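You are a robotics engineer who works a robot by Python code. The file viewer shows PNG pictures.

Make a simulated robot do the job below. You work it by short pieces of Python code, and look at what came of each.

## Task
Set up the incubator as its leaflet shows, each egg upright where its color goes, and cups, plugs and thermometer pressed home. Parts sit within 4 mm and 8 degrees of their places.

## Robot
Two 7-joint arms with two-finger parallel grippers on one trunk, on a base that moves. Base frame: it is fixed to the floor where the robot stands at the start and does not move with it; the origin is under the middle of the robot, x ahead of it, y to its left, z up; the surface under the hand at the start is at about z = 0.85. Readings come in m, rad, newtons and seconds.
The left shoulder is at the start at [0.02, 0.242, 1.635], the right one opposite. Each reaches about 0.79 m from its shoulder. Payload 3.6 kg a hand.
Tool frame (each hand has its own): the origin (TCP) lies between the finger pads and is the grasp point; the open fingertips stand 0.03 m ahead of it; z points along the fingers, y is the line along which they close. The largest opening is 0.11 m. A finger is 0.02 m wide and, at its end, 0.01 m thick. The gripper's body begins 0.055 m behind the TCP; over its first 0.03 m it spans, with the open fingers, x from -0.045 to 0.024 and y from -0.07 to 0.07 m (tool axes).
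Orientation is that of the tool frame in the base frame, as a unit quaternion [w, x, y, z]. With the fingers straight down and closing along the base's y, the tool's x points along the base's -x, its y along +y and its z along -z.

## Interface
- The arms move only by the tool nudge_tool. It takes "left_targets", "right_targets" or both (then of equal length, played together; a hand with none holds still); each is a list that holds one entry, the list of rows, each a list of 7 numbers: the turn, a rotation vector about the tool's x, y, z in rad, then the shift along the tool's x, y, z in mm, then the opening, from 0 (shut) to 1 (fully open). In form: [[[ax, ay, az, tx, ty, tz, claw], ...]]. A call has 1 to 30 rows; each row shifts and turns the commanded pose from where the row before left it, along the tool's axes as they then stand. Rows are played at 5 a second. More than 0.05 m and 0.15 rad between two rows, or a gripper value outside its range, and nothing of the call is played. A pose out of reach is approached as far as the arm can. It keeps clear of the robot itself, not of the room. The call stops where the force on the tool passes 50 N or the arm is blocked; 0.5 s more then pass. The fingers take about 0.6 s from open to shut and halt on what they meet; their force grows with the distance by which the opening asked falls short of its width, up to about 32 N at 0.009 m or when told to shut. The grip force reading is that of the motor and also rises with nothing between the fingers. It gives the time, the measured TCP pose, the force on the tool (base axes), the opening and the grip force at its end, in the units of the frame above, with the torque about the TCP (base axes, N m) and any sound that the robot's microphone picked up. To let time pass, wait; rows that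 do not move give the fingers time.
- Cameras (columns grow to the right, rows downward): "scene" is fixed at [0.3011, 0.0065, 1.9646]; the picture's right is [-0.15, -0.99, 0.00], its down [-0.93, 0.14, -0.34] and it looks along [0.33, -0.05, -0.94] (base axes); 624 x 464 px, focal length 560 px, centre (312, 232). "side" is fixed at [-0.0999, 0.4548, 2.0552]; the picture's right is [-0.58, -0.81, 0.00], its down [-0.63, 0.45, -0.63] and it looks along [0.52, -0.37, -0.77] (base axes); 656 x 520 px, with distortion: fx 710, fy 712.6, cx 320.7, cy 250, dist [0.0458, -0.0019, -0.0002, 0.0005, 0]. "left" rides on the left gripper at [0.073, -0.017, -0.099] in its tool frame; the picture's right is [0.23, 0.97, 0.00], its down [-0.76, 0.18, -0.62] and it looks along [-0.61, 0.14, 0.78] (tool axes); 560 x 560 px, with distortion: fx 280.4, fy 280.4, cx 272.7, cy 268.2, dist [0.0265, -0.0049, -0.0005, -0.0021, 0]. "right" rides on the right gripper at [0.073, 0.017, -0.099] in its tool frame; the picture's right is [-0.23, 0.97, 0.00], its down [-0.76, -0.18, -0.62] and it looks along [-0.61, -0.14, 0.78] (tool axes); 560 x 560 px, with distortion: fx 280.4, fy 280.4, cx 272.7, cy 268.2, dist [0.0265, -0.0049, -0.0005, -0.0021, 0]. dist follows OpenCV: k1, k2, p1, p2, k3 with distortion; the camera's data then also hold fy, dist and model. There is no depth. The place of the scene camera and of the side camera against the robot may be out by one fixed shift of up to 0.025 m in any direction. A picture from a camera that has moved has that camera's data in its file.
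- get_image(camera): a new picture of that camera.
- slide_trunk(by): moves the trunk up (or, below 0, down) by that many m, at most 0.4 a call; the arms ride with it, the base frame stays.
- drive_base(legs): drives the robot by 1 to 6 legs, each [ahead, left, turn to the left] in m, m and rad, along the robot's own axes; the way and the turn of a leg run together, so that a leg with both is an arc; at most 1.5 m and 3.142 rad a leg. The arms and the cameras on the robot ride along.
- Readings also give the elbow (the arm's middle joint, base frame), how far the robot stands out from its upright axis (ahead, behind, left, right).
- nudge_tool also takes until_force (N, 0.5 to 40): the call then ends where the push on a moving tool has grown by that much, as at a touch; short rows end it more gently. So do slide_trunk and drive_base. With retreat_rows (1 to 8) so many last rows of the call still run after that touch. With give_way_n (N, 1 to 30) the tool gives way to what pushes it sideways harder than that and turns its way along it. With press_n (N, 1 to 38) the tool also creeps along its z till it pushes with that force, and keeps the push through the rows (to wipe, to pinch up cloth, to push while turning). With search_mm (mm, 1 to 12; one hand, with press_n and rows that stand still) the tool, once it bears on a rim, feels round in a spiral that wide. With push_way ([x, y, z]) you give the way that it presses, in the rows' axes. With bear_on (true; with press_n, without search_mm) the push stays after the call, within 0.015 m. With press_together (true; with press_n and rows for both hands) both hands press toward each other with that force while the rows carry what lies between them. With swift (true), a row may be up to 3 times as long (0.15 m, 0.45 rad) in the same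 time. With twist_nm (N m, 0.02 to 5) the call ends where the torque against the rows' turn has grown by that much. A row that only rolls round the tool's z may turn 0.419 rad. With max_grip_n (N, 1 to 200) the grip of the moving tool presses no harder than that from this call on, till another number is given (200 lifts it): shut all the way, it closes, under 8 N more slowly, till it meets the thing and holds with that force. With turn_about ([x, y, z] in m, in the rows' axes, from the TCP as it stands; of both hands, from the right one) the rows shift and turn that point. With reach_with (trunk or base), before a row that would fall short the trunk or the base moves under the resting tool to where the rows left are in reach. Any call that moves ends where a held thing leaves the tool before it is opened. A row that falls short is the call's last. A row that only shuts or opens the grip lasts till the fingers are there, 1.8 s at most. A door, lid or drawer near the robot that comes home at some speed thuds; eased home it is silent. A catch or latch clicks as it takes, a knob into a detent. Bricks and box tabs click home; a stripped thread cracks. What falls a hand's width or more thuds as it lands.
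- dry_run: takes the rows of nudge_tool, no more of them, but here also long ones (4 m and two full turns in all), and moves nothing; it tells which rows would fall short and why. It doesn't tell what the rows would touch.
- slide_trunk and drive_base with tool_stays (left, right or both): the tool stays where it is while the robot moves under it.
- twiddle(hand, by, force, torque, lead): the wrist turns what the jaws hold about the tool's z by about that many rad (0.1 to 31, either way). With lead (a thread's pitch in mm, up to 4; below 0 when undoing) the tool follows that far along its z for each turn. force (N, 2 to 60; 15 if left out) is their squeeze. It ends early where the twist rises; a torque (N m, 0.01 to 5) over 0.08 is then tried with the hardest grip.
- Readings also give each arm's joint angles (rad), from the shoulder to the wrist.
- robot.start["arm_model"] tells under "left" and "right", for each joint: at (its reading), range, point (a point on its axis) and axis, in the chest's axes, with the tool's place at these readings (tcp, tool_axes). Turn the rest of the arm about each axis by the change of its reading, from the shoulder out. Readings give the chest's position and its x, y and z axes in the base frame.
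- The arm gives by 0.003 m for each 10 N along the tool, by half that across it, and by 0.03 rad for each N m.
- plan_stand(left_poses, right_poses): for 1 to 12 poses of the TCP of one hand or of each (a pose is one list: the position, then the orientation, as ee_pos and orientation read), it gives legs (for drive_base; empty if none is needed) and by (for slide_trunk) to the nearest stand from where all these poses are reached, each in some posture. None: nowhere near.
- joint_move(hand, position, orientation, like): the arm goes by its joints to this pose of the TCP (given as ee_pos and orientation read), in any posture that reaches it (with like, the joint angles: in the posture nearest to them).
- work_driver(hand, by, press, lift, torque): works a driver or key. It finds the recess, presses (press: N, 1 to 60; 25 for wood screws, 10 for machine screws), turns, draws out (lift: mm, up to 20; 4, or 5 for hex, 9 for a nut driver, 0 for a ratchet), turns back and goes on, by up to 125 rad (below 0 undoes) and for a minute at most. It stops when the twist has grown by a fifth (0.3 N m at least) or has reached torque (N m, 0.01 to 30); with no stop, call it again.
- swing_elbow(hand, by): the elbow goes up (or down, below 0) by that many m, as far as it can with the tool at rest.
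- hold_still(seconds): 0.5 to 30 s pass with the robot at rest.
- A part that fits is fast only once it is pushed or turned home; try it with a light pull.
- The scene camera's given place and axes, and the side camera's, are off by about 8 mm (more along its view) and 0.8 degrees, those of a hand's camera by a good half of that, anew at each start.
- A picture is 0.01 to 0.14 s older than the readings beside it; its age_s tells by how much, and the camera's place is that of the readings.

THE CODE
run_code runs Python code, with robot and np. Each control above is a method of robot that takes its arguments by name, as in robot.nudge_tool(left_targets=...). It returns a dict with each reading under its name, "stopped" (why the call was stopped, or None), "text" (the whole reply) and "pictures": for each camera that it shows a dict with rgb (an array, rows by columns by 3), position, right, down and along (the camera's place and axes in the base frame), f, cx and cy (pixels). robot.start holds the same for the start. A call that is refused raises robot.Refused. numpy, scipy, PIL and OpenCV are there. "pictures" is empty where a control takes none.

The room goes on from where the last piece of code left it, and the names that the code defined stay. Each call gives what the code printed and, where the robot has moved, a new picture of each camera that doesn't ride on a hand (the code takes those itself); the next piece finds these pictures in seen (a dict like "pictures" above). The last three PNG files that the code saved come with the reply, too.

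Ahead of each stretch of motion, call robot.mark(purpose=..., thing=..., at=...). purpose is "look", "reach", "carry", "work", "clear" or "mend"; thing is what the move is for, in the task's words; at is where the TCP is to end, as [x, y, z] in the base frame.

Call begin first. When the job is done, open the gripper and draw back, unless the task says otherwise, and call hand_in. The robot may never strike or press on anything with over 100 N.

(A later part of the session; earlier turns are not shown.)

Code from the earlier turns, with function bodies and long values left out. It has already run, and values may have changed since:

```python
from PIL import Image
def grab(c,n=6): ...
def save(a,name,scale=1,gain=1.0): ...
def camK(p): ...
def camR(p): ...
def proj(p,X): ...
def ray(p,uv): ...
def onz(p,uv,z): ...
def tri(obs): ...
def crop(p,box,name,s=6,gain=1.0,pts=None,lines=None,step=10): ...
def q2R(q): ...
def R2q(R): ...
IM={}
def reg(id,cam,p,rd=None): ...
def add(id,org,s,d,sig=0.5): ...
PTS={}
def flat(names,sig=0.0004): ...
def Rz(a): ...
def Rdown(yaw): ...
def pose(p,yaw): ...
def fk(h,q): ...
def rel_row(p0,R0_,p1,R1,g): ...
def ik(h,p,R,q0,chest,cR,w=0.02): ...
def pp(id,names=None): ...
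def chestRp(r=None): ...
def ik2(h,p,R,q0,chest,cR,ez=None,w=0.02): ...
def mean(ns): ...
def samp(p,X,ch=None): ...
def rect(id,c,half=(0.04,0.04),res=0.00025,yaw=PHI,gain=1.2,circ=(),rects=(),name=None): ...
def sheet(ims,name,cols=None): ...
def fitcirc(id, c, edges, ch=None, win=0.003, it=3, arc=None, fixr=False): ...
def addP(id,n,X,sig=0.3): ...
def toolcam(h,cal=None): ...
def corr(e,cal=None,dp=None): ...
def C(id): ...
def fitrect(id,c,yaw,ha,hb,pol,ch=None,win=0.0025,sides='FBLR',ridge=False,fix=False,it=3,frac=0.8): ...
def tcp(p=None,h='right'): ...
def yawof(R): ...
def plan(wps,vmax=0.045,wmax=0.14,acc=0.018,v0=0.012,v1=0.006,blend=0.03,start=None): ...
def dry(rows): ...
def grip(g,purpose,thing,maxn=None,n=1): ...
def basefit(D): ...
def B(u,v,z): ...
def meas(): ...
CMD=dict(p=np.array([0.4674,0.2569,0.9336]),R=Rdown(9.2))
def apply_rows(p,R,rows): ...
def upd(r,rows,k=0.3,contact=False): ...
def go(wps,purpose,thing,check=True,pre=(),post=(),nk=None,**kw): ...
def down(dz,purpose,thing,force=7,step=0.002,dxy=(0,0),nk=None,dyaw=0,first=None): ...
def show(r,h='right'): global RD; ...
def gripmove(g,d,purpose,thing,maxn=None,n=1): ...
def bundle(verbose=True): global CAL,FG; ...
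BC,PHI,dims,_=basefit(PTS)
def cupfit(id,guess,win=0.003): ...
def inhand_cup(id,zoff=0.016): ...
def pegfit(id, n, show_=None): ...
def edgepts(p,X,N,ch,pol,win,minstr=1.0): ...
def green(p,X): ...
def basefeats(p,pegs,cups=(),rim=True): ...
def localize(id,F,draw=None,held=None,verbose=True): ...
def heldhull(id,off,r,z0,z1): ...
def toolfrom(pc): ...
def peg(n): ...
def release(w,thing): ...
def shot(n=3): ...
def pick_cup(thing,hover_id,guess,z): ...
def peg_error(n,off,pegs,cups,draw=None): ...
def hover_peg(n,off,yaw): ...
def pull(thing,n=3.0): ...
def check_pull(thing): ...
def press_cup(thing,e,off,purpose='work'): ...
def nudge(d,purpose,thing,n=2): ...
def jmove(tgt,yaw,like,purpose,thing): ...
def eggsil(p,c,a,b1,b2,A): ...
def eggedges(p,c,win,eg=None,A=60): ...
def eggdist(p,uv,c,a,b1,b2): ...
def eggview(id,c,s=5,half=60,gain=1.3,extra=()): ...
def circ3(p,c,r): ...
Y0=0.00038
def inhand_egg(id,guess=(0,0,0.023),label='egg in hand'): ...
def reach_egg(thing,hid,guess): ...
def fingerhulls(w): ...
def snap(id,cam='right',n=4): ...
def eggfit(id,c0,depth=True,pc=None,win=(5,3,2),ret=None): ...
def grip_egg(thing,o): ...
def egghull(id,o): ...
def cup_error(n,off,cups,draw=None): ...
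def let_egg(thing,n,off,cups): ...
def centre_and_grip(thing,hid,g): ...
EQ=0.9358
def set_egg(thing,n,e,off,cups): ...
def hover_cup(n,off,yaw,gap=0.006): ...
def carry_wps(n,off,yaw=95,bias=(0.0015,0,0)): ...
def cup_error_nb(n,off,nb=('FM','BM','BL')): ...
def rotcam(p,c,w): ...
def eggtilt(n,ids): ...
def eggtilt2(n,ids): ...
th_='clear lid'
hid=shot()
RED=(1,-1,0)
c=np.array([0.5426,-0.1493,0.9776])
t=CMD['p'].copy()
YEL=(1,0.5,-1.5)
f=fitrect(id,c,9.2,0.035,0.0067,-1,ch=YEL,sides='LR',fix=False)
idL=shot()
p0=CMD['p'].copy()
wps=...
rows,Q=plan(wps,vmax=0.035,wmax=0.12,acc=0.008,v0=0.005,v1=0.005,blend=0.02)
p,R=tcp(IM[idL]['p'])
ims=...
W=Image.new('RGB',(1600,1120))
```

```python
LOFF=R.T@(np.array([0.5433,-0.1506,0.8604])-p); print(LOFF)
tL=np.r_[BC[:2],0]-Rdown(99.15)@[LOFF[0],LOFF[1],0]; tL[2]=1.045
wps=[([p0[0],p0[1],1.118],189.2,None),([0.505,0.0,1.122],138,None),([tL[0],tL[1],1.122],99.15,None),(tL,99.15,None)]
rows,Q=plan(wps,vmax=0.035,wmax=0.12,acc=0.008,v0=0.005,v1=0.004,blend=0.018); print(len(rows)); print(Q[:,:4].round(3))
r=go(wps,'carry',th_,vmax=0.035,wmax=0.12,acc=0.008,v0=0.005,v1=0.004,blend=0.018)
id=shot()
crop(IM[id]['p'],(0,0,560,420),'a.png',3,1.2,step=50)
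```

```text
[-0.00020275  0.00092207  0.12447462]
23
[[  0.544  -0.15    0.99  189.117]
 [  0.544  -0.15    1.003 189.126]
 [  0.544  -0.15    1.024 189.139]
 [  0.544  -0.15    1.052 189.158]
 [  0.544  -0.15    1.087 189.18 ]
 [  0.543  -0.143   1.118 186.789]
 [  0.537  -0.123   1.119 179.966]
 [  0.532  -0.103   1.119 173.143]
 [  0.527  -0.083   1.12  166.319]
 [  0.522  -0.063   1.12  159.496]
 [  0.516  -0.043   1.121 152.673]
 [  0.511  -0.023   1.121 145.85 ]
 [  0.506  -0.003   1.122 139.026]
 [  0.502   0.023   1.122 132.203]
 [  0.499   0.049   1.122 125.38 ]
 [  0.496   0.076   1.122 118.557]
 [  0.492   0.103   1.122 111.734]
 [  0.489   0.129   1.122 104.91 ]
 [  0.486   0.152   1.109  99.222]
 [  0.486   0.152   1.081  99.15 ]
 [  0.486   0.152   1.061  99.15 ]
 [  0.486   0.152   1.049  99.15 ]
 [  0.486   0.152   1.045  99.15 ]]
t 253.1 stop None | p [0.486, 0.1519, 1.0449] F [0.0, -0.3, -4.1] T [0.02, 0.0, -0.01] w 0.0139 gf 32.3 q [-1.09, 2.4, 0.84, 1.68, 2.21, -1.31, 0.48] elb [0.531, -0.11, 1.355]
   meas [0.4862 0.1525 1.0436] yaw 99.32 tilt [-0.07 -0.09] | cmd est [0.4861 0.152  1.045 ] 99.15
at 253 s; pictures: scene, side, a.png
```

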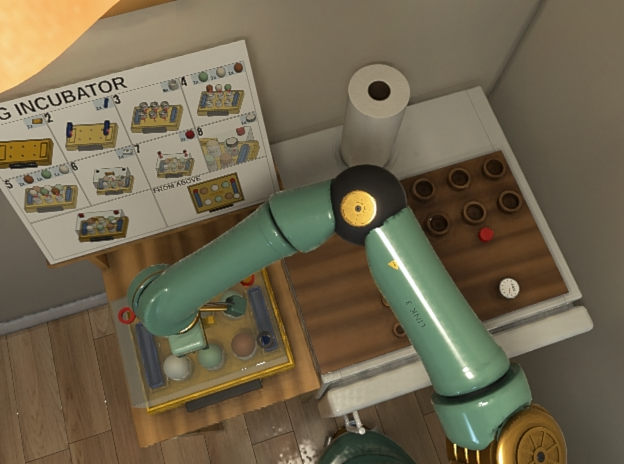

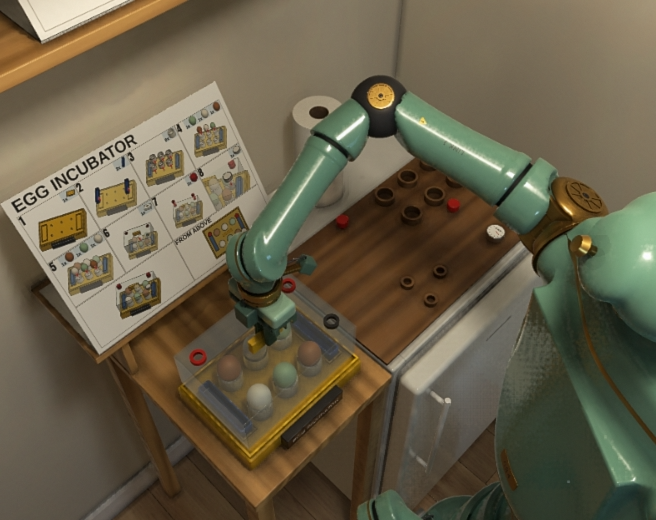

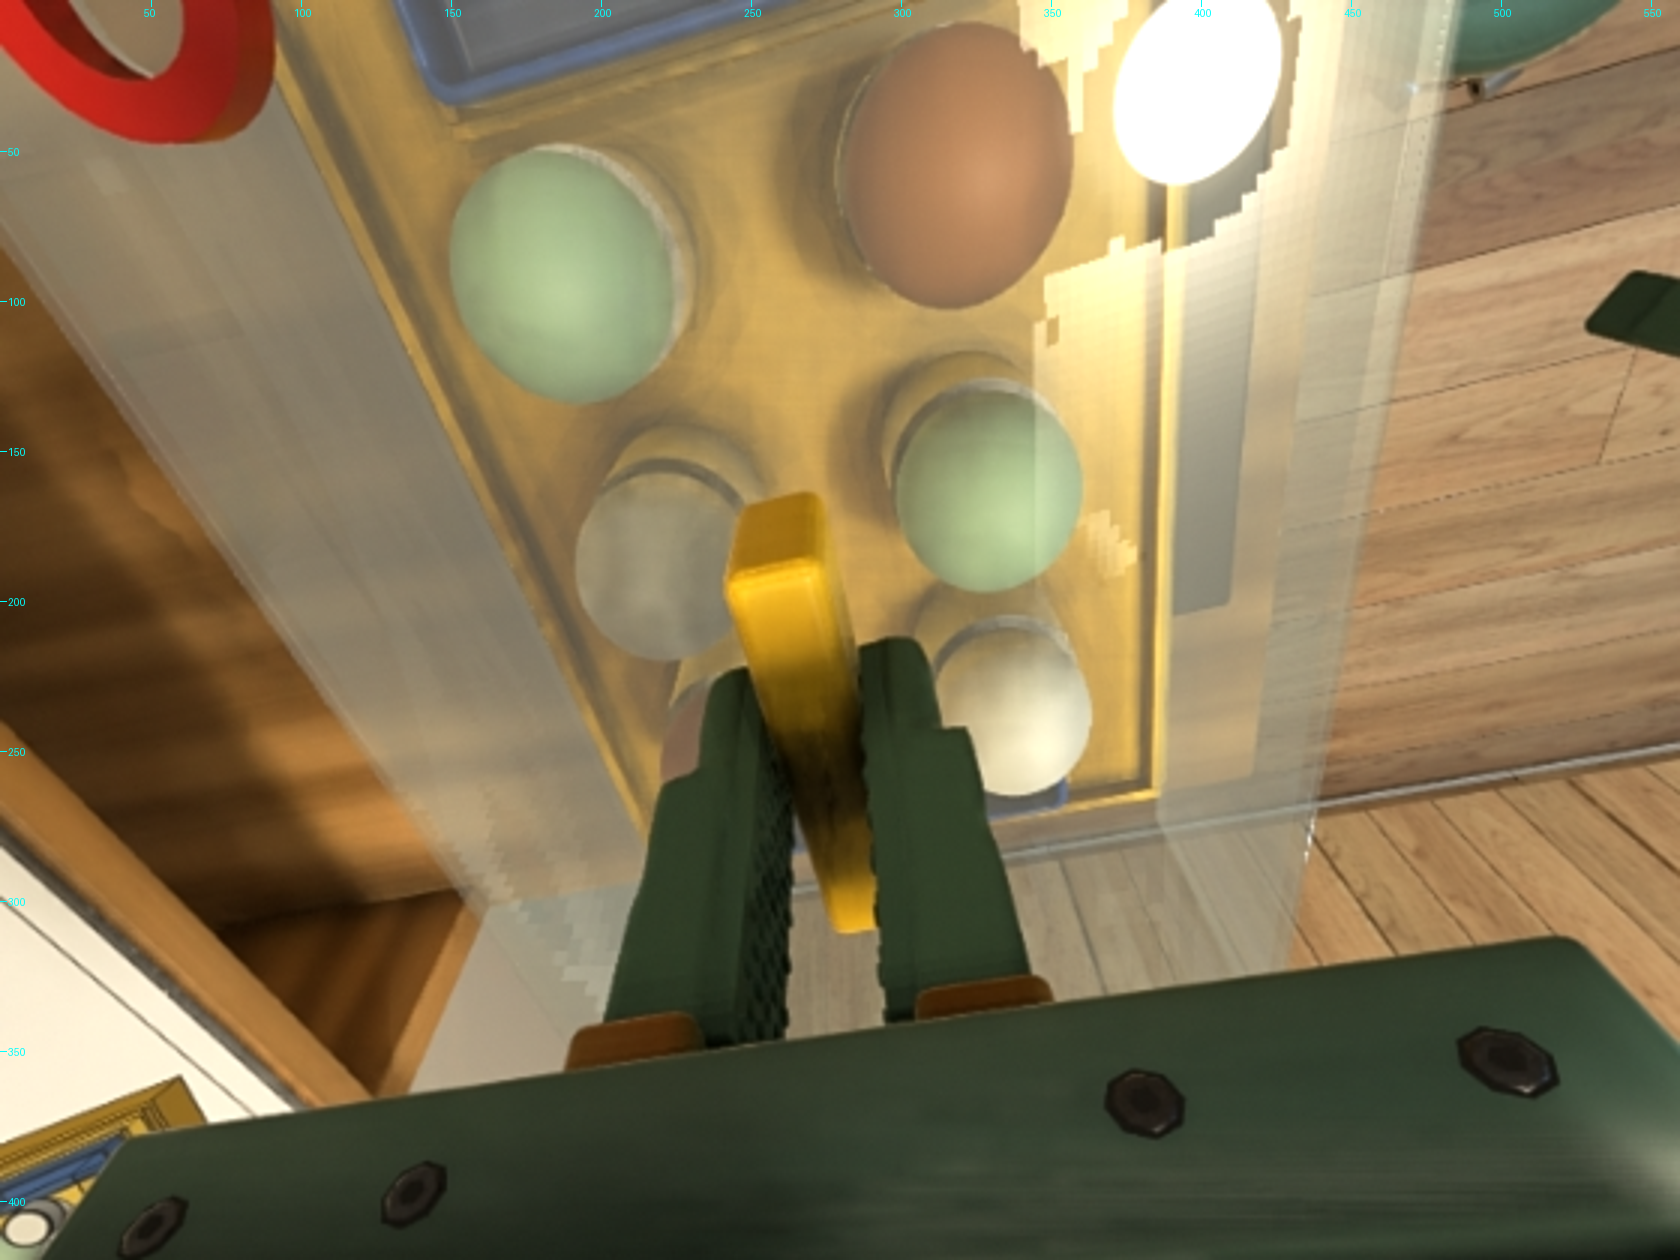

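```python
def lid_err(id,draw=None):
    p,R=tcp(IM[id]['p'])
    D=[]
    for k in ('BR','FR','FM','FL','BM'):
        c0=np.r_[peg(k)[:2],EQ]; c,e_,m=eggfit(id,c0,False); D.append(c-c0); print(k,((c-c0)*1000).round(2),round(e_,2),m)
    d=np.median(D,0)
    print('lid - base by eggs',((p+R@LOFF-d-B(0,0,0.892))*1000).round(2),'yaw',round(yawof(R)-90+0.1-PHI,2))
    pc=localize(id,basefeats(C(id),[],[]),draw); pt,Rt=toolfrom(pc)
    e=pt+Rt@LOFF-B(0,0,0.892); print('lid - base by rim',(e*1000).round(2),'yaw',round(yawof(Rt)-90+0.1-PHI,2)); return e
e=lid_err(id,'b.png')
print(dry([[0,0,0,0,0,10,0]]*3+[[0,0,0,0,0,3,0]]))
```

```text
BR [ 0.16 -0.85 -0.  ] 0.29 49
FR [ 1.6  -0.76 -0.  ] 0.18 57
FM [ 1.35 -1.29 -0.  ] 0.38 47
FL [ 0.81 -0.93  0.  ] 0.15 38
BM [ 0.96 -0.56 -0.  ] 0.15 71
lid - base by eggs [-0.9   1.71 25.88] yaw 0.18
loc right96 [-0.61  0.78  1.48] [-0.    0.03 -0.01] {np.str_('rimBhi'): (26, 0.1), np.str_('rimBho'): (6, -0.3), np.str_('rimFhi'): (29, -0.1), np.str_('rimFho'): (23, 0.2), np.str_('rimLhi'): (6, -0.13), np.str_('rimLho'): (6, 0.01)}
lid - base by rim [-0.65  1.63 27.36] yaw 0.17
every row is in reach
at 253 s; pictures: scene, side, b.png
```

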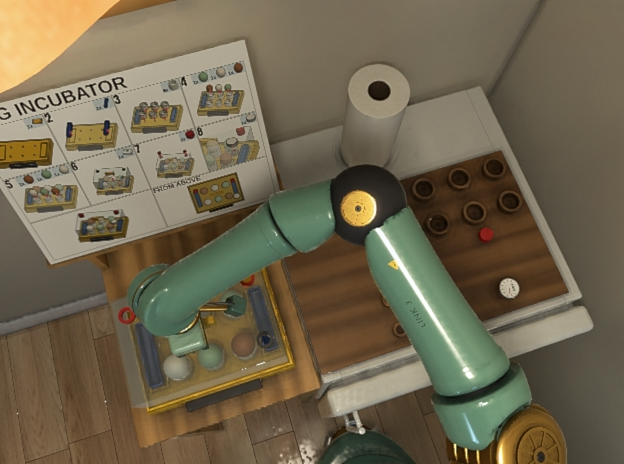

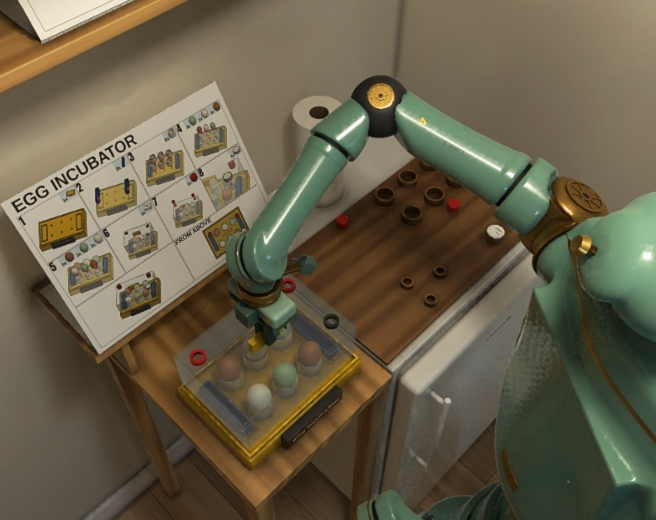

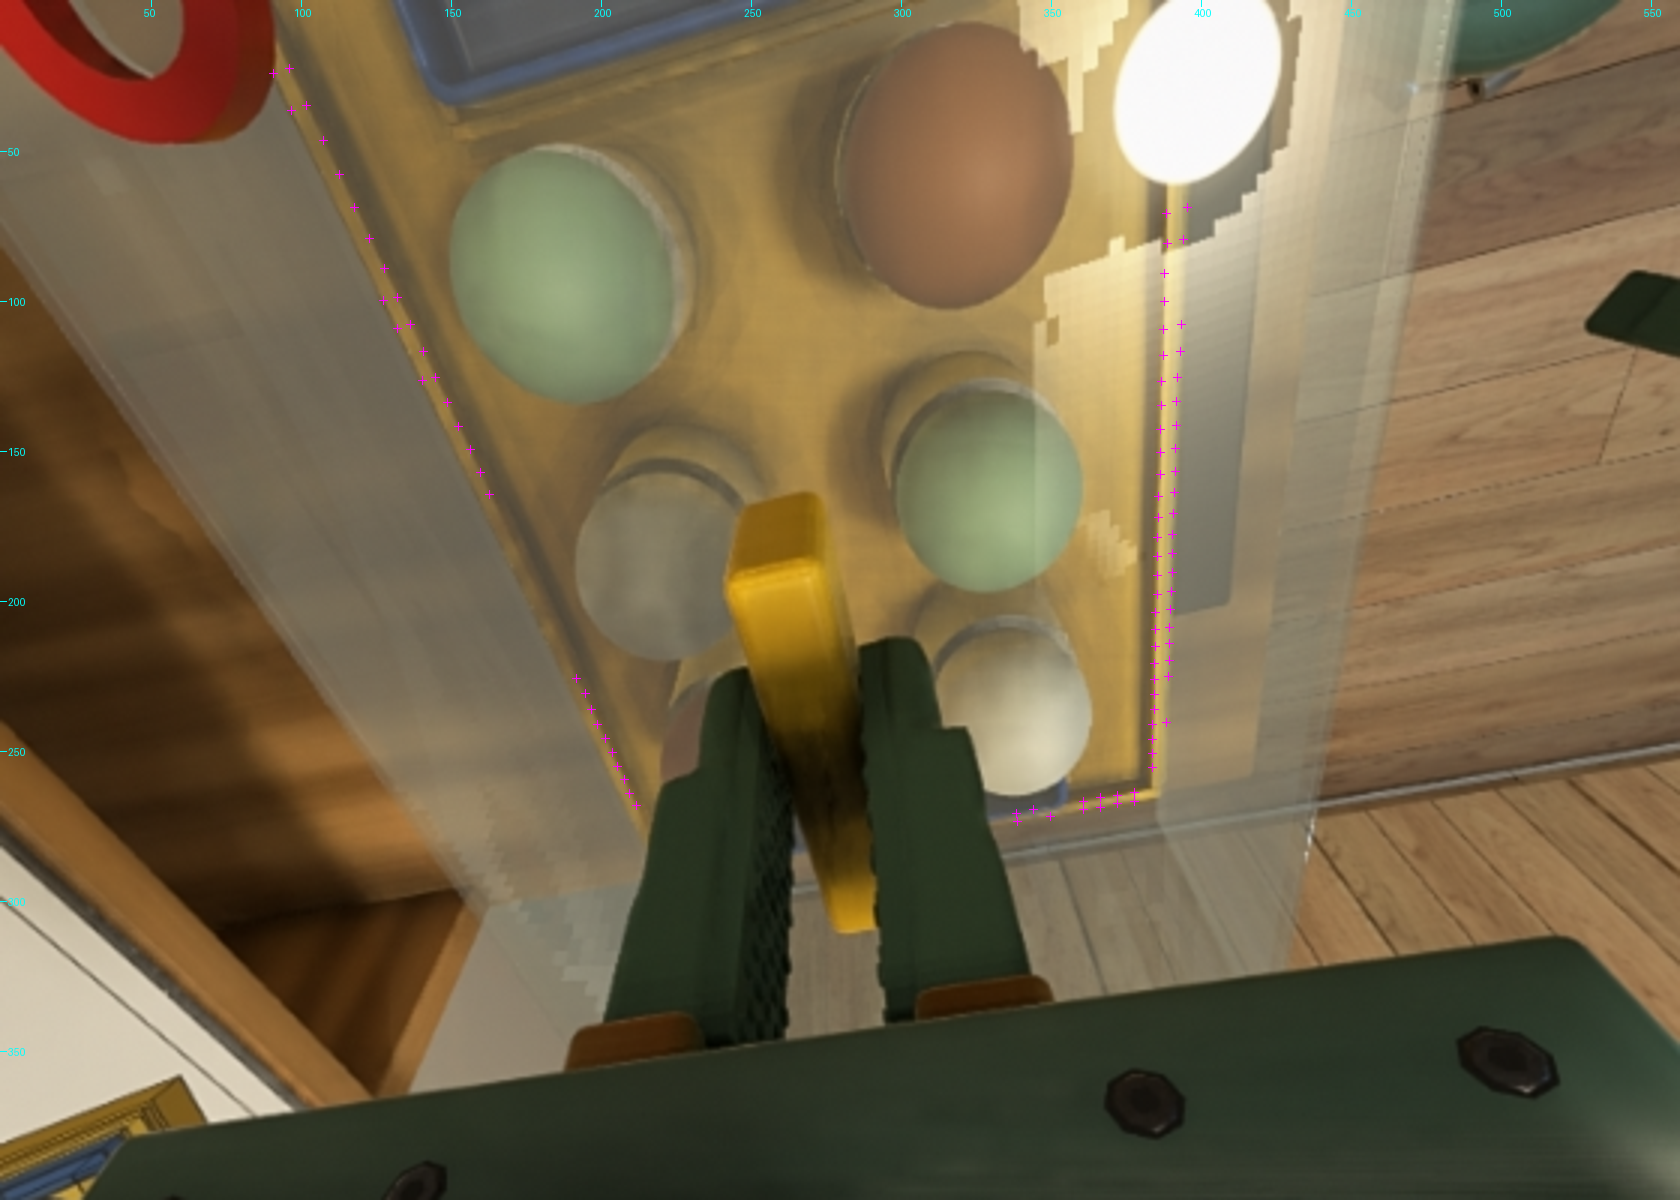

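```python
t=CMD['p']+[0.0007,-0.0015,-0.0155]
r=go([(t,99.05,None)],'carry',th_,v0=0.006,v1=0.003,acc=0.004)
id=shot(); e=lid_err(id)
print(dry([[0,0,0,0,0,4,0]]*4))
```

```text
t 253.9 stop None | p [0.4865, 0.1504, 1.0277] F [0.0, 0.0, -4.4] T [0.01, 0.01, 0.01] w 0.0139 gf 31.2 q [-1.12, 2.4, 0.83, 1.68, 2.18, -1.27, 0.48] elb [0.535, -0.104, 1.347]
   meas [0.4863 0.1512 1.0282] yaw 99.37 tilt [-0.05 -0.09] | cmd est [0.4868 0.1505 1.0295] 99.05
BR [ 0.15 -0.18 -0.  ] 0.18 77
FR [ 0.35 -0.63 -0.  ] 0.2 58
FM [ 0.08 -0.44 -0.  ] 0.19 71
FL [-0.83  0.26  0.  ] 0.17 34
BM [0.6 0.3 0. ] 0.13 61
lid - base by eggs [-0.24 -0.13 12.19] yaw 0.27
loc right97 [ 0.93 -2.17  3.13] [-0.02 -0.04 -0.28] {np.str_('rimBhi'): (31, -0.02), np.str_('rimFhi'): (29, -0.09), np.str_('rimFho'): (26, 0.12), np.str_('rimLhi'): (5, -0.1), np.str_('rimLho'): (5, 0.1)}
lid - base by rim [ 1.38 -2.58 15.3 ] yaw -0.01
every row is in reach
at 254 s; pictures: scene, side
```

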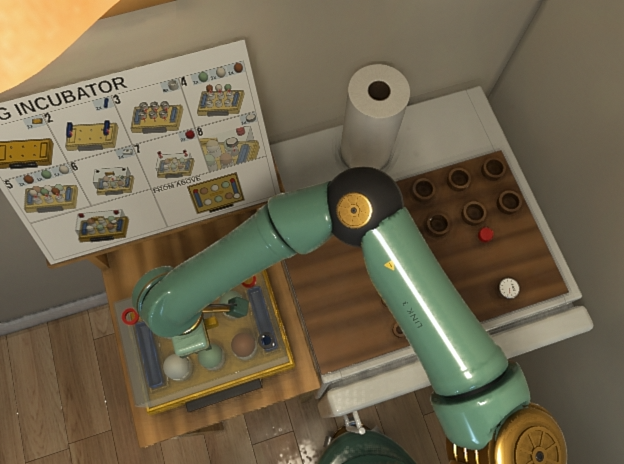

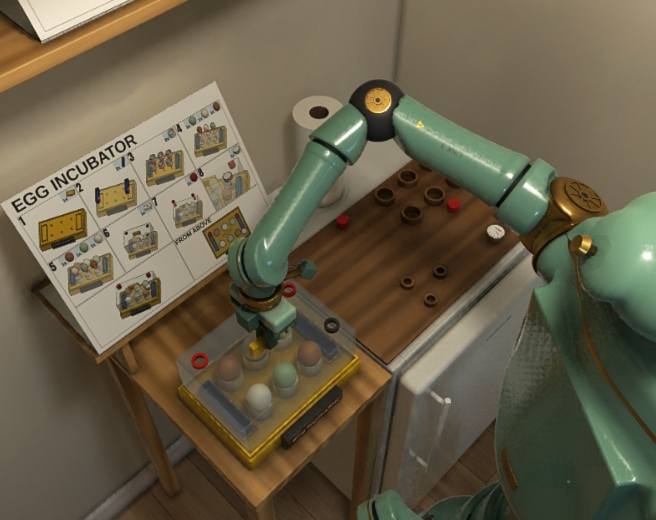

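```python
r=down(0.0165,'carry',th_,force=6.5,step=0.0015,dyaw=-0.15)
id=shot(); e=lid_err(id)
crop(IM[id]['p'],(0,0,560,420),'a.png',3,1.2,step=50)
```

```text
t 255.8 stop stopped in row 7 (right hand): the force on the tool changed by as much as was asked; the  | p [0.4874, 0.1513, 1.0242] F [-0.1, -1.0, -3.8] T [0.06, -0.09, 0.0] w 0.0139 gf 31.6 q [-1.12, 2.4, 0.82, 1.68, 2.16, -1.26, 0.49] elb [0.53, -0.102, 1.346]
   meas [0.4869 0.1515 1.0242] yaw 99.06 tilt [0.58 0.18] | cmd est [0.4868 0.1505 1.0254] 98.90
BR [-0.53 -1.35 -0.  ] 0.18 76
FR [-0.37 -1.56 -0.  ] 0.26 45
FM [-0.52 -1.29 -0.  ] 0.17 75
FL [-1.31 -0.31  0.  ] 0.12 36
BM [ 0.05 -0.7   0.  ] 0.11 58
lid - base by eggs [2.09 1.37 7.77] yaw -0.1
loc right98 [0.96 2.17 1.57] [-0.34 -0.04  0.05] {np.str_('rimBhi'): (33, -0.01), np.str_('rimFhi'): (29, -0.09), np.str_('rimFho'): (28, 0.05), np.str_('rimLhi'): (4, -0.02)}
lid - base by rim [2.6  0.93 8.88] yaw -0.06
at 256 s; pictures: scene, side, a.png
```

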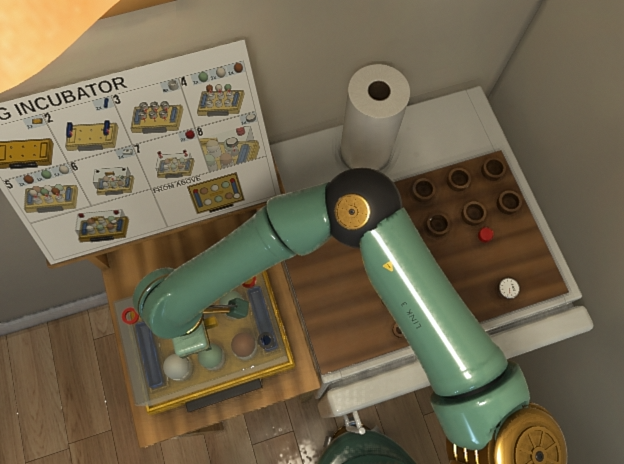

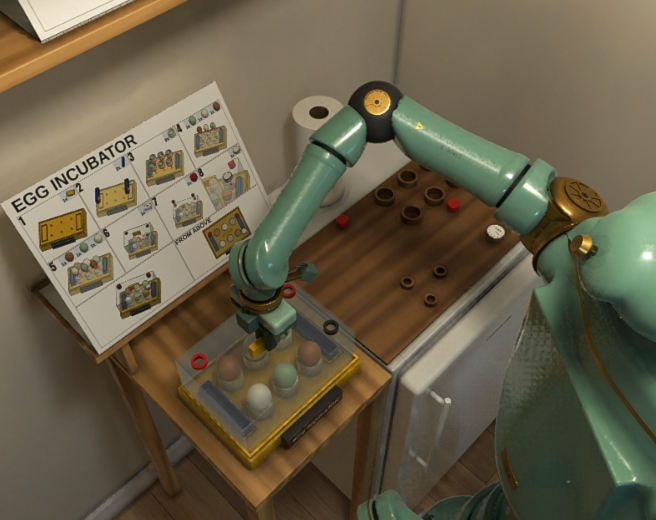

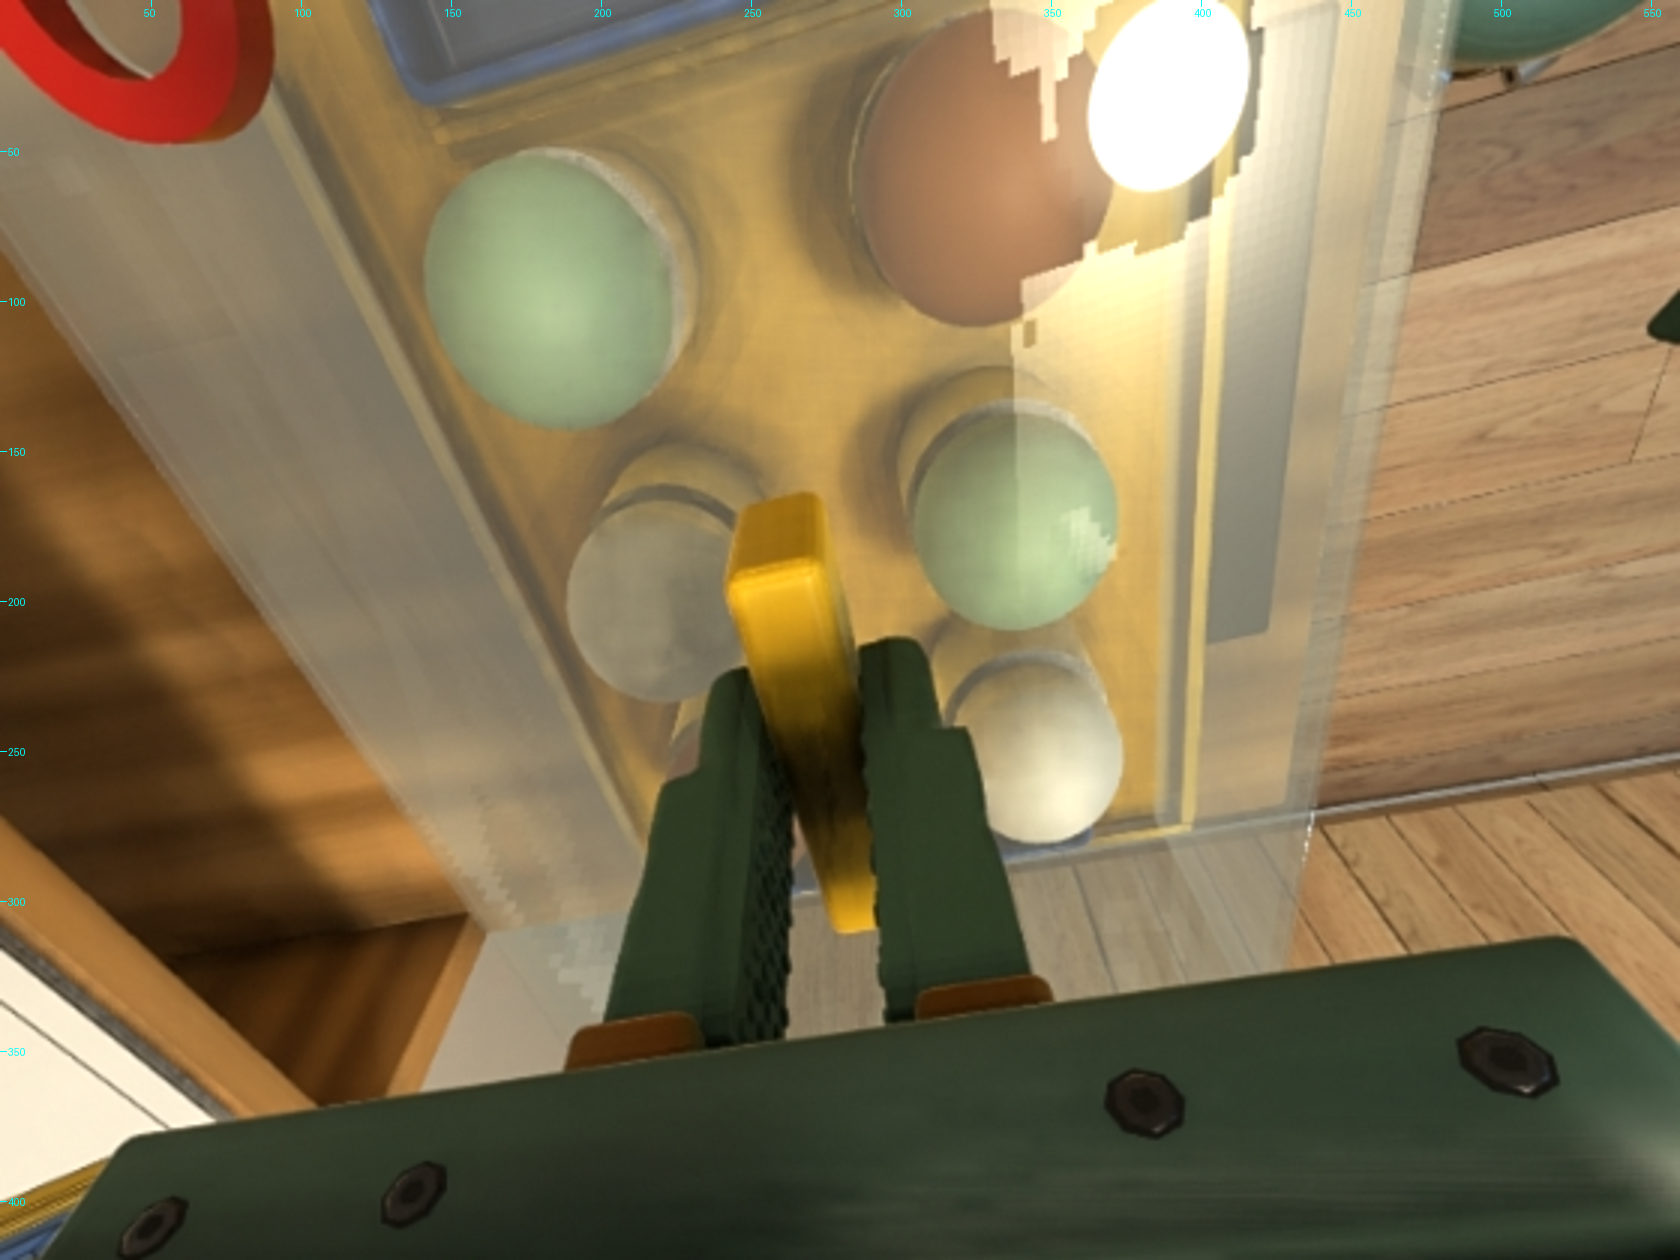

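```python
r=nudge([-0.0017,-0.0010,0.001],'carry',th_,n=1)
id=shot(); e=lid_err(id)
print(r["right joints allow a turn about the tool's z of"], r['trunk travel left (down, up)'])
```

```text
t 256.3 stop None | p [0.487, 0.1506, 1.0244] F [0.3, 0.7, -4.9] T [-0.03, 0.04, -0.03] w 0.0139 gf 32.7 q [-1.12, 2.4, 0.83, 1.68, 2.17, -1.26, 0.48] elb [0.53, -0.102, 1.346]
   meas [0.4861 0.1507 1.0246] yaw 98.99 tilt [-0.04 -0.38] | cmd est [0.4851 0.1495 1.0264] 98.90
BR [ 0.24 -1.04 -0.  ] 0.15 80
FR [ 0.26 -1.24 -0.  ] 0.17 64
FM [ 0.04 -1.04 -0.  ] 0.21 68
FL [-0.74  0.07  0.  ] 0.11 36
BM [ 0.73 -0.41  0.  ] 0.15 61
lid - base by eggs [-1.29 -0.93  8.35] yaw -0.08
loc right99 [-0.07  1.22 -0.01] [ 0.03  0.   -0.07] {np.str_('rimBho'): (4, 0.02), np.str_('rimFhi'): (29, -0.09), np.str_('rimFho'): (27, 0.21), np.str_('rimLhi'): (3, -0.04)}
lid - base by rim [-1.04 -0.65  8.37] yaw -0.15
[2.618, -3.491] [-0.392, 0.371]
at 256 s; pictures: scene, side
```

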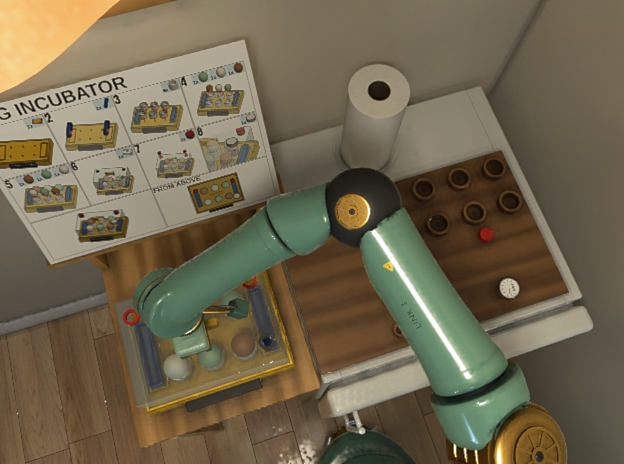

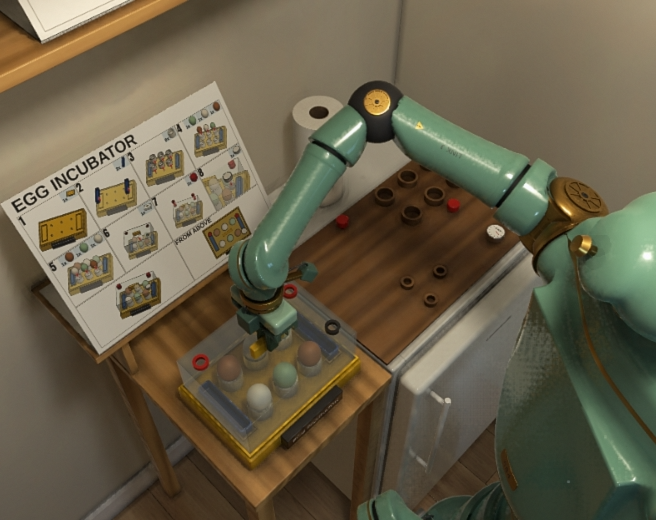

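```python
ims=[rect(id,B(u,0.04,0.9002),(0.012,0.11),0.00014,PHI,1.3) for u in (0.09,-0.09)]
ims+=[rect('right98',B(u,0.04,0.9002),(0.012,0.11),0.00014,PHI,1.3) for u in (0.09,-0.09)]
ims+=[rect(id,B(-0.06,0.129,0.9002),(0.04,0.015),0.00014,PHI,1.3).rotate(90,expand=True)]
W=Image.new('RGB',(1580,1000)); [W.paste(im,(0,180*k)) for k,im in enumerate(ims)]; W.save('a.png')
for i in (id,'right98','right97'):
  for sg in (1,-1):
    us=np.arange(0.078,0.102,0.0005); vs=np.arange(0.01,0.10,0.002)
    X=np.array([[B(sg*u,v,0.9002) for u in us] for v in vs]); v=np.nanmean(samp(C(i),X,(0,0,1)),0); print(i,sg,' '.join('%.1f:%d'%(u*1000,x) for u,x in zip(us,v)))
```

```text
right99 1 78.0:65 78.5:65 79.0:65 79.5:65 80.0:65 80.5:64 81.0:62 81.5:61 82.0:60 82.5:59 83.0:58 83.5:58 84.0:58 84.5:58 85.0:59 85.5:61 86.0:66 86.5:73 87.0:80 87.5:84 88.0:85 88.5:86 89.0:85 89.5:84 90.0:83 90.5:83 91.0:84 91.5:86 92.0:86 92.5:87 93.0:87 93.5:87 94.0:87 94.5:87 95.0:86 95.5:85 96.0:85 96.5:86 97.0:86 97.5:87 98.0:87 98.5:87 99.0:87 99.5:87 100.0:87 100.5:87 101.0:87 101.5:87
right99 -1 78.0:79 78.5:78 79.0:78 79.5:78 80.0:78 80.5:78 81.0:78 81.5:78 82.0:78 82.5:78 83.0:80 83.5:80 84.0:80 84.5:80 85.0:79 85.5:78 86.0:79 86.5:85 87.0:92 87.5:97 88.0:99 88.5:99 89.0:99 89.5:97 90.0:94 90.5:89 91.0:90 91.5:99 92.0:107 92.5:107 93.0:104 93.5:103 94.0:104 94.5:105 95.0:105 95.5:103 96.0:97 96.5:94 97.0:95 97.5:98 98.0:100 98.5:101 99.0:101 99.5:101 100.0:100 100.5:100 101.0:100 101.5:100
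right98 1 78.0:63 78.5:63 79.0:62 79.5:62 80.0:61 80.5:59 81.0:58 81.5:57 82.0:56 82.5:55 83.0:55 83.5:55 84.0:55 84.5:56 85.0:56 85.5:57 86.0:56 86.5:56 87.0:56 87.5:56 88.0:57 88.5:59 89.0:62 89.5:67 90.0:75 90.5:81 91.0:85 91.5:87 92.0:88 92.5:88 93.0:87 93.5:87 94.0:86 94.5:85 95.0:84 95.5:84 96.0:85 96.5:85 97.0:86 97.5:86 98.0:86 98.5:85 99.0:85 99.5:85 100.0:85 100.5:85 101.0:85 101.5:85
right98 -1 78.0:77 78.5:77 79.0:77 79.5:77 80.0:77 80.5:77 81.0:77 81.5:77 82.0:79 82.5:81 83.0:86 83.5:91 84.0:97 84.5:100 85.0:102 85.5:103 86.0:103 86.5:102 87.0:99 87.5:96 88.0:93 88.5:93 89.0:93 89.5:93 90.0:92 90.5:90 91.0:87 91.5:86 92.0:94 92.5:103 93.0:104 93.5:101 94.0:100 94.5:100 95.0:102 95.5:103 96.0:100 96.5:94 97.0:91 97.5:92 98.0:95 98.5:97 99.0:98 99.5:98 100.0:98 100.5:98 101.0:98 101.5:98
right97 1 78.0:66 78.5:66 79.0:66 79.5:65 80.0:63 80.5:62 81.0:60 81.5:59 82.0:59 82.5:59 83.0:59 83.5:58 84.0:58 84.5:58 85.0:59 85.5:59 86.0:60 86.5:60 87.0:59 87.5:61 88.0:66 88.5:73 89.0:80 89.5:84 90.0:85 90.5:86 91.0:87 91.5:88 92.0:88 92.5:88 93.0:88 93.5:88 94.0:88 94.5:88 95.0:87 95.5:85 96.0:85 96.5:86 97.0:87 97.5:87 98.0:87 98.5:87 99.0:87 99.5:87 100.0:87 100.5:87 101.0:88 101.5:88
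right97 -1 78.0:82 78.5:81 79.0:81 79.5:81 80.0:80 80.5:79 81.0:79 81.5:79 82.0:79 82.5:80 83.0:81 83.5:82 84.0:82 84.5:81 85.0:80 85.5:79 86.0:77 86.5:77 87.0:77 87.5:81 88.0:89 88.5:96 89.0:99 89.5:99 90.0:97 90.5:94 91.0:95 91.5:102 92.0:107 92.5:108 93.0:106 93.5:105 94.0:105 94.5:107 95.0:107 95.5:103 96.0:98 96.5:96 97.0:97 97.5:100 98.0:101 98.5:102 99.0:102 99.5:102 100.0:102 100.5:102 101.0:102 101.5:102
at 256 s; pictures: a.png
```

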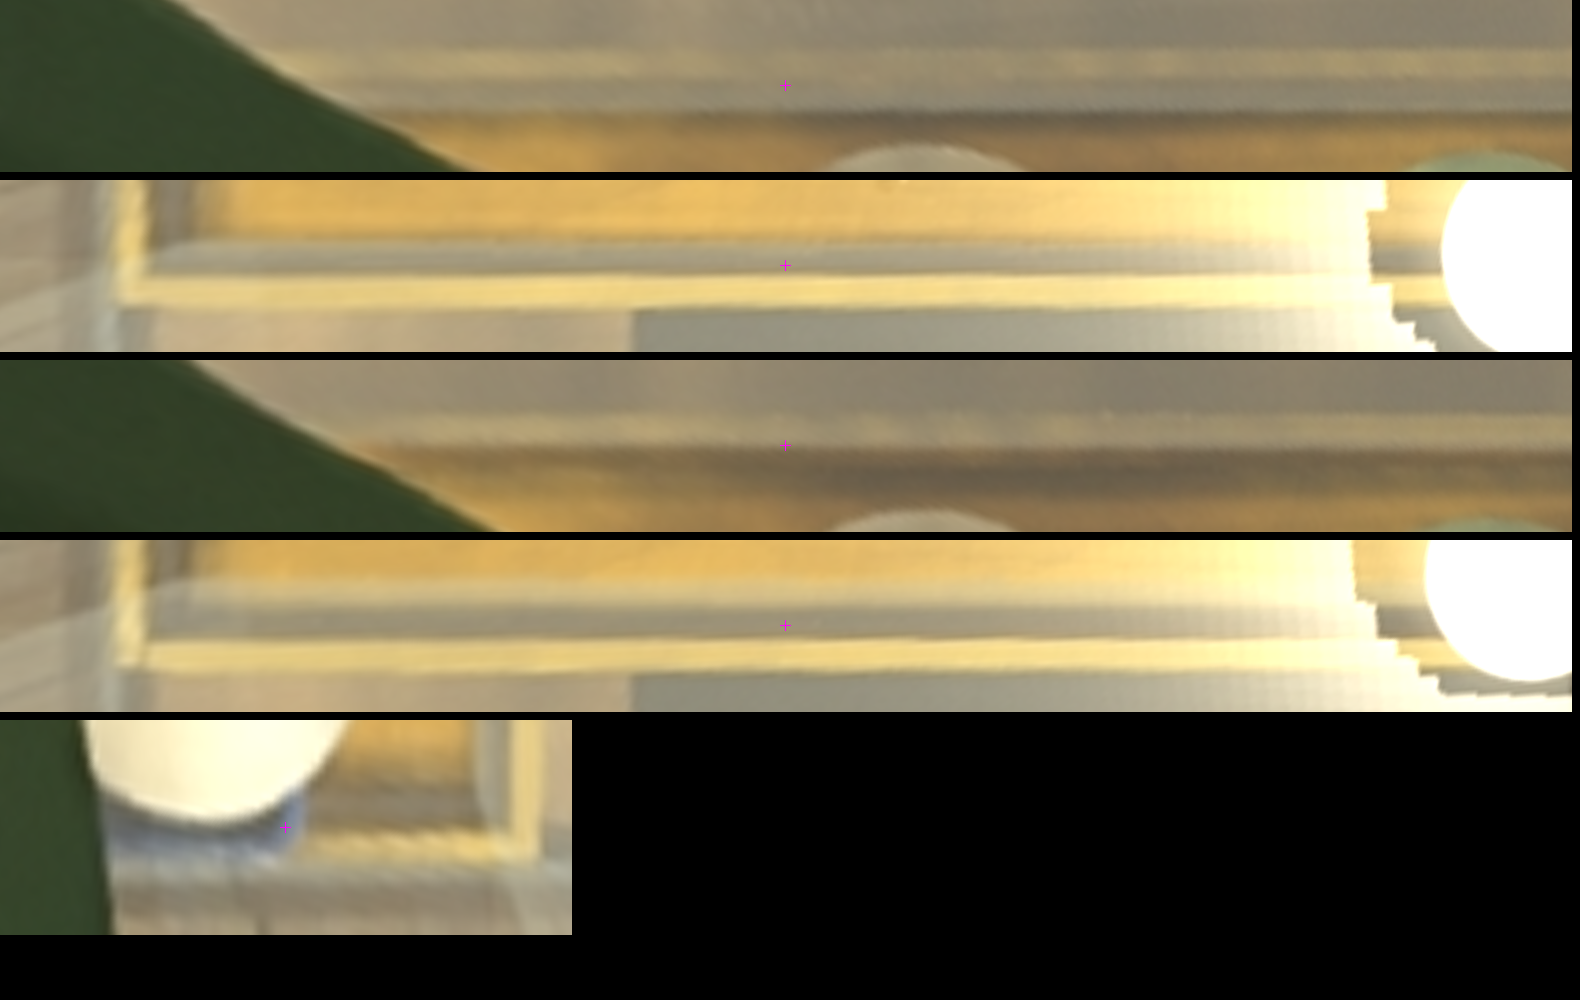

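```python
robot.mark(purpose='carry',thing=th_,at=[0.486,0.151,1.0165])
r=robot.slide_trunk(by=-0.013,until_force=6.0); show(r); CMD['p'],CMD['R']=meas(); print(CMD['p'],yawof(CMD['R']),np.degrees(CMD['R'][:2,2]))
id=shot(); e=lid_err(id)
```

```text
t 257.8 stop the force on the tool changed by as much as was asked; the commanded pose is now the measu | p [0.4865, 0.1496, 1.0173] F [0.8, 0.0, -5.0] T [0.02, -0.03, -0.01] w 0.0139 gf 32.1 q [-1.0, 2.5, 0.61, 1.69, 2.26, -1.09, 0.37] elb [0.516, -0.087, 1.372]
[0.48570068 0.15108112 1.01691683] 99.04424164222861 [-0.02832056  0.01544858]
BR [-0.85  0.57 -0.  ] 0.28 59
FR [ 0.26  0.22 -0.  ] 0.28 60
FM [-0.14  0.29 -0.  ] 0.24 56
FL [-0.94  0.36  0.  ] 0.11 37
BM [-0.32  0.92 -0.  ] 0.14 60
lid - base by eggs [-0.82  0.08  0.06] yaw 0.03
loc right100 [-0.37  0.18  0.21] [-0.    0.01 -0.27] {np.str_('rimFhi'): (29, -0.0), np.str_('rimFho'): (28, 0.02), np.str_('rimLhi'): (4, 0.05), np.str_('rimLho'): (4, -0.05)}
lid - base by rim [-1.18  0.6   0.26] yaw -0.23
at 258 s; pictures: scene, side
```

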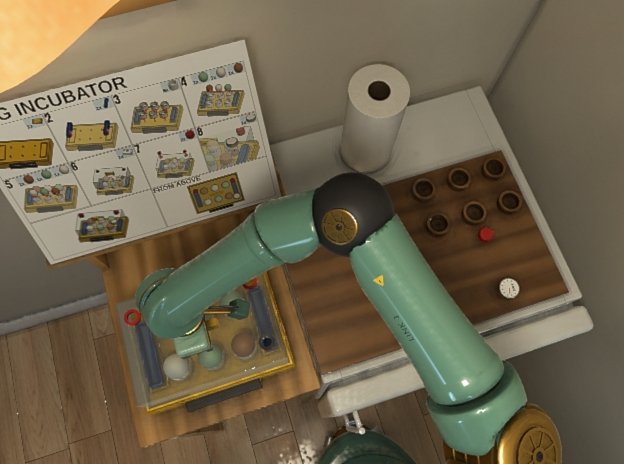

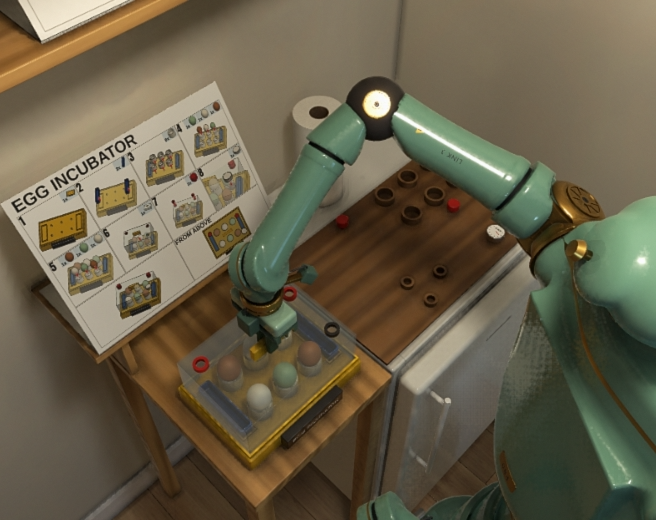

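```python
r=release(0.04,th_)
id=shot(); idLr=id
crop(IM[id]['p'],(0,0,560,420),'a.png',3,1.2,step=50)
G={'g1':np.array([0.6085,-0.4182,0.8835]),'g2':np.array([0.7172,-0.1878,0.8835]),'th':np.array([0.4938,-0.435,0.883])}
cands={k:[] for k in G}
for i in IM:
    try: p=C(i)
    except Exception: continue
    for k,g in G.items():
        d=g-p['position']; 
        if d@p['along']<0.03: continue
        uv=proj(p,g)[0]; dist=np.linalg.norm(d); el=np.degrees(np.arcsin(-d[2]/dist))
        if i.startswith(('right','left')) and 25<uv[0]<535 and 25<uv[1]<330 and dist<0.4: cands[k].append((i,round(dist,2),round(el),uv.round().tolist()))
for k in cands: print(k,sorted(cands[k],key=lambda x:x[2])[:14])
```

```text
t 258.4 stop None | p [0.4861, 0.1507, 1.017] F [0.4, -0.2, 0.5] T [-0.01, 0.01, -0.02] w 0.0395 gf 0.1 q [-1.0, 2.5, 0.61, 1.69, 2.26, -1.09, 0.37] elb [0.513, -0.089, 1.37]
   right_mean force : [0.02, -0.09, -1.47]
g1 [('right35', np.float64(0.21), 34, [45.0, 298.0]), ('right36', np.float64(0.21), 34, [45.0, 297.0]), ('right11', np.float64(0.18), 39, [375.0, 316.0]), ('right30', np.float64(0.27), 39, [369.0, 317.0]), ('right12', np.float64(0.18), 40, [371.0, 313.0]), ('right27', np.float64(0.17), 43, [372.0, 294.0]), ('right28', np.float64(0.17), 43, [371.0, 293.0]), ('right34', np.float64(0.24), 43, [89.0, 257.0]), ('right72', np.float64(0.16), 52, [72.0, 165.0]), ('right73', np.float64(0.16), 52, [71.0, 167.0]), ('right74', np.float64(0.16), 52, [72.0, 166.0]), ('right3', np.float64(0.29), 53, [114.0, 202.0]), ('right26', np.float64(0.21), 53, [349.0, 250.0]), ('right71', np.float64(0.21), 61, [121.0, 135.0])]
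g2 [('right72', np.float64(0.24), 32, [496.0, 313.0]), ('right73', np.float64(0.24), 32, [497.0, 315.0]), ('right74', np.float64(0.24), 32, [496.0, 314.0]), ('right17', np.float64(0.18), 42, [142.0, 289.0]), ('right18', np.float64(0.18), 42, [142.0, 291.0]), ('right71', np.float64(0.27), 42, [455.0, 265.0]), ('right22', np.float64(0.18), 43, [193.0, 300.0]), ('right23', np.float64(0.18), 43, [192.0, 302.0]), ('right3', np.float64(0.32), 46, [366.0, 282.0]), ('right16', np.float64(0.17), 46, [206.0, 289.0]), ('right65', np.float64(0.23), 53, [485.0, 146.0]), ('right21', np.float64(0.23), 54, [210.0, 246.0]), ('right15', np.float64(0.23), 59, [223.0, 224.0])]
th [('right11', np.float64(0.18), 39, [179.0, 316.0]), ('right12', np.float64(0.18), 40, [176.0, 313.0]), ('right31', np.float64(0.16), 47, [443.0, 235.0]), ('right32', np.float64(0.16), 47, [444.0, 233.0]), ('right30', np.float64(0.21), 57, [403.0, 196.0]), ('right27', np.float64(0.14), 58, [506.0, 36.0]), ('right28', np.float64(0.14), 58, [505.0, 34.0]), ('right35', np.float64(0.13), 63, [164.0, 167.0]), ('right36', np.float64(0.13), 63, [165.0, 166.0]), ('right26', np.float64(0.19), 66, [428.0, 50.0]), ('right34', np.float64(0.18), 69, [192.0, 145.0])]
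at 258 s; pictures: scene, side, a.png
```

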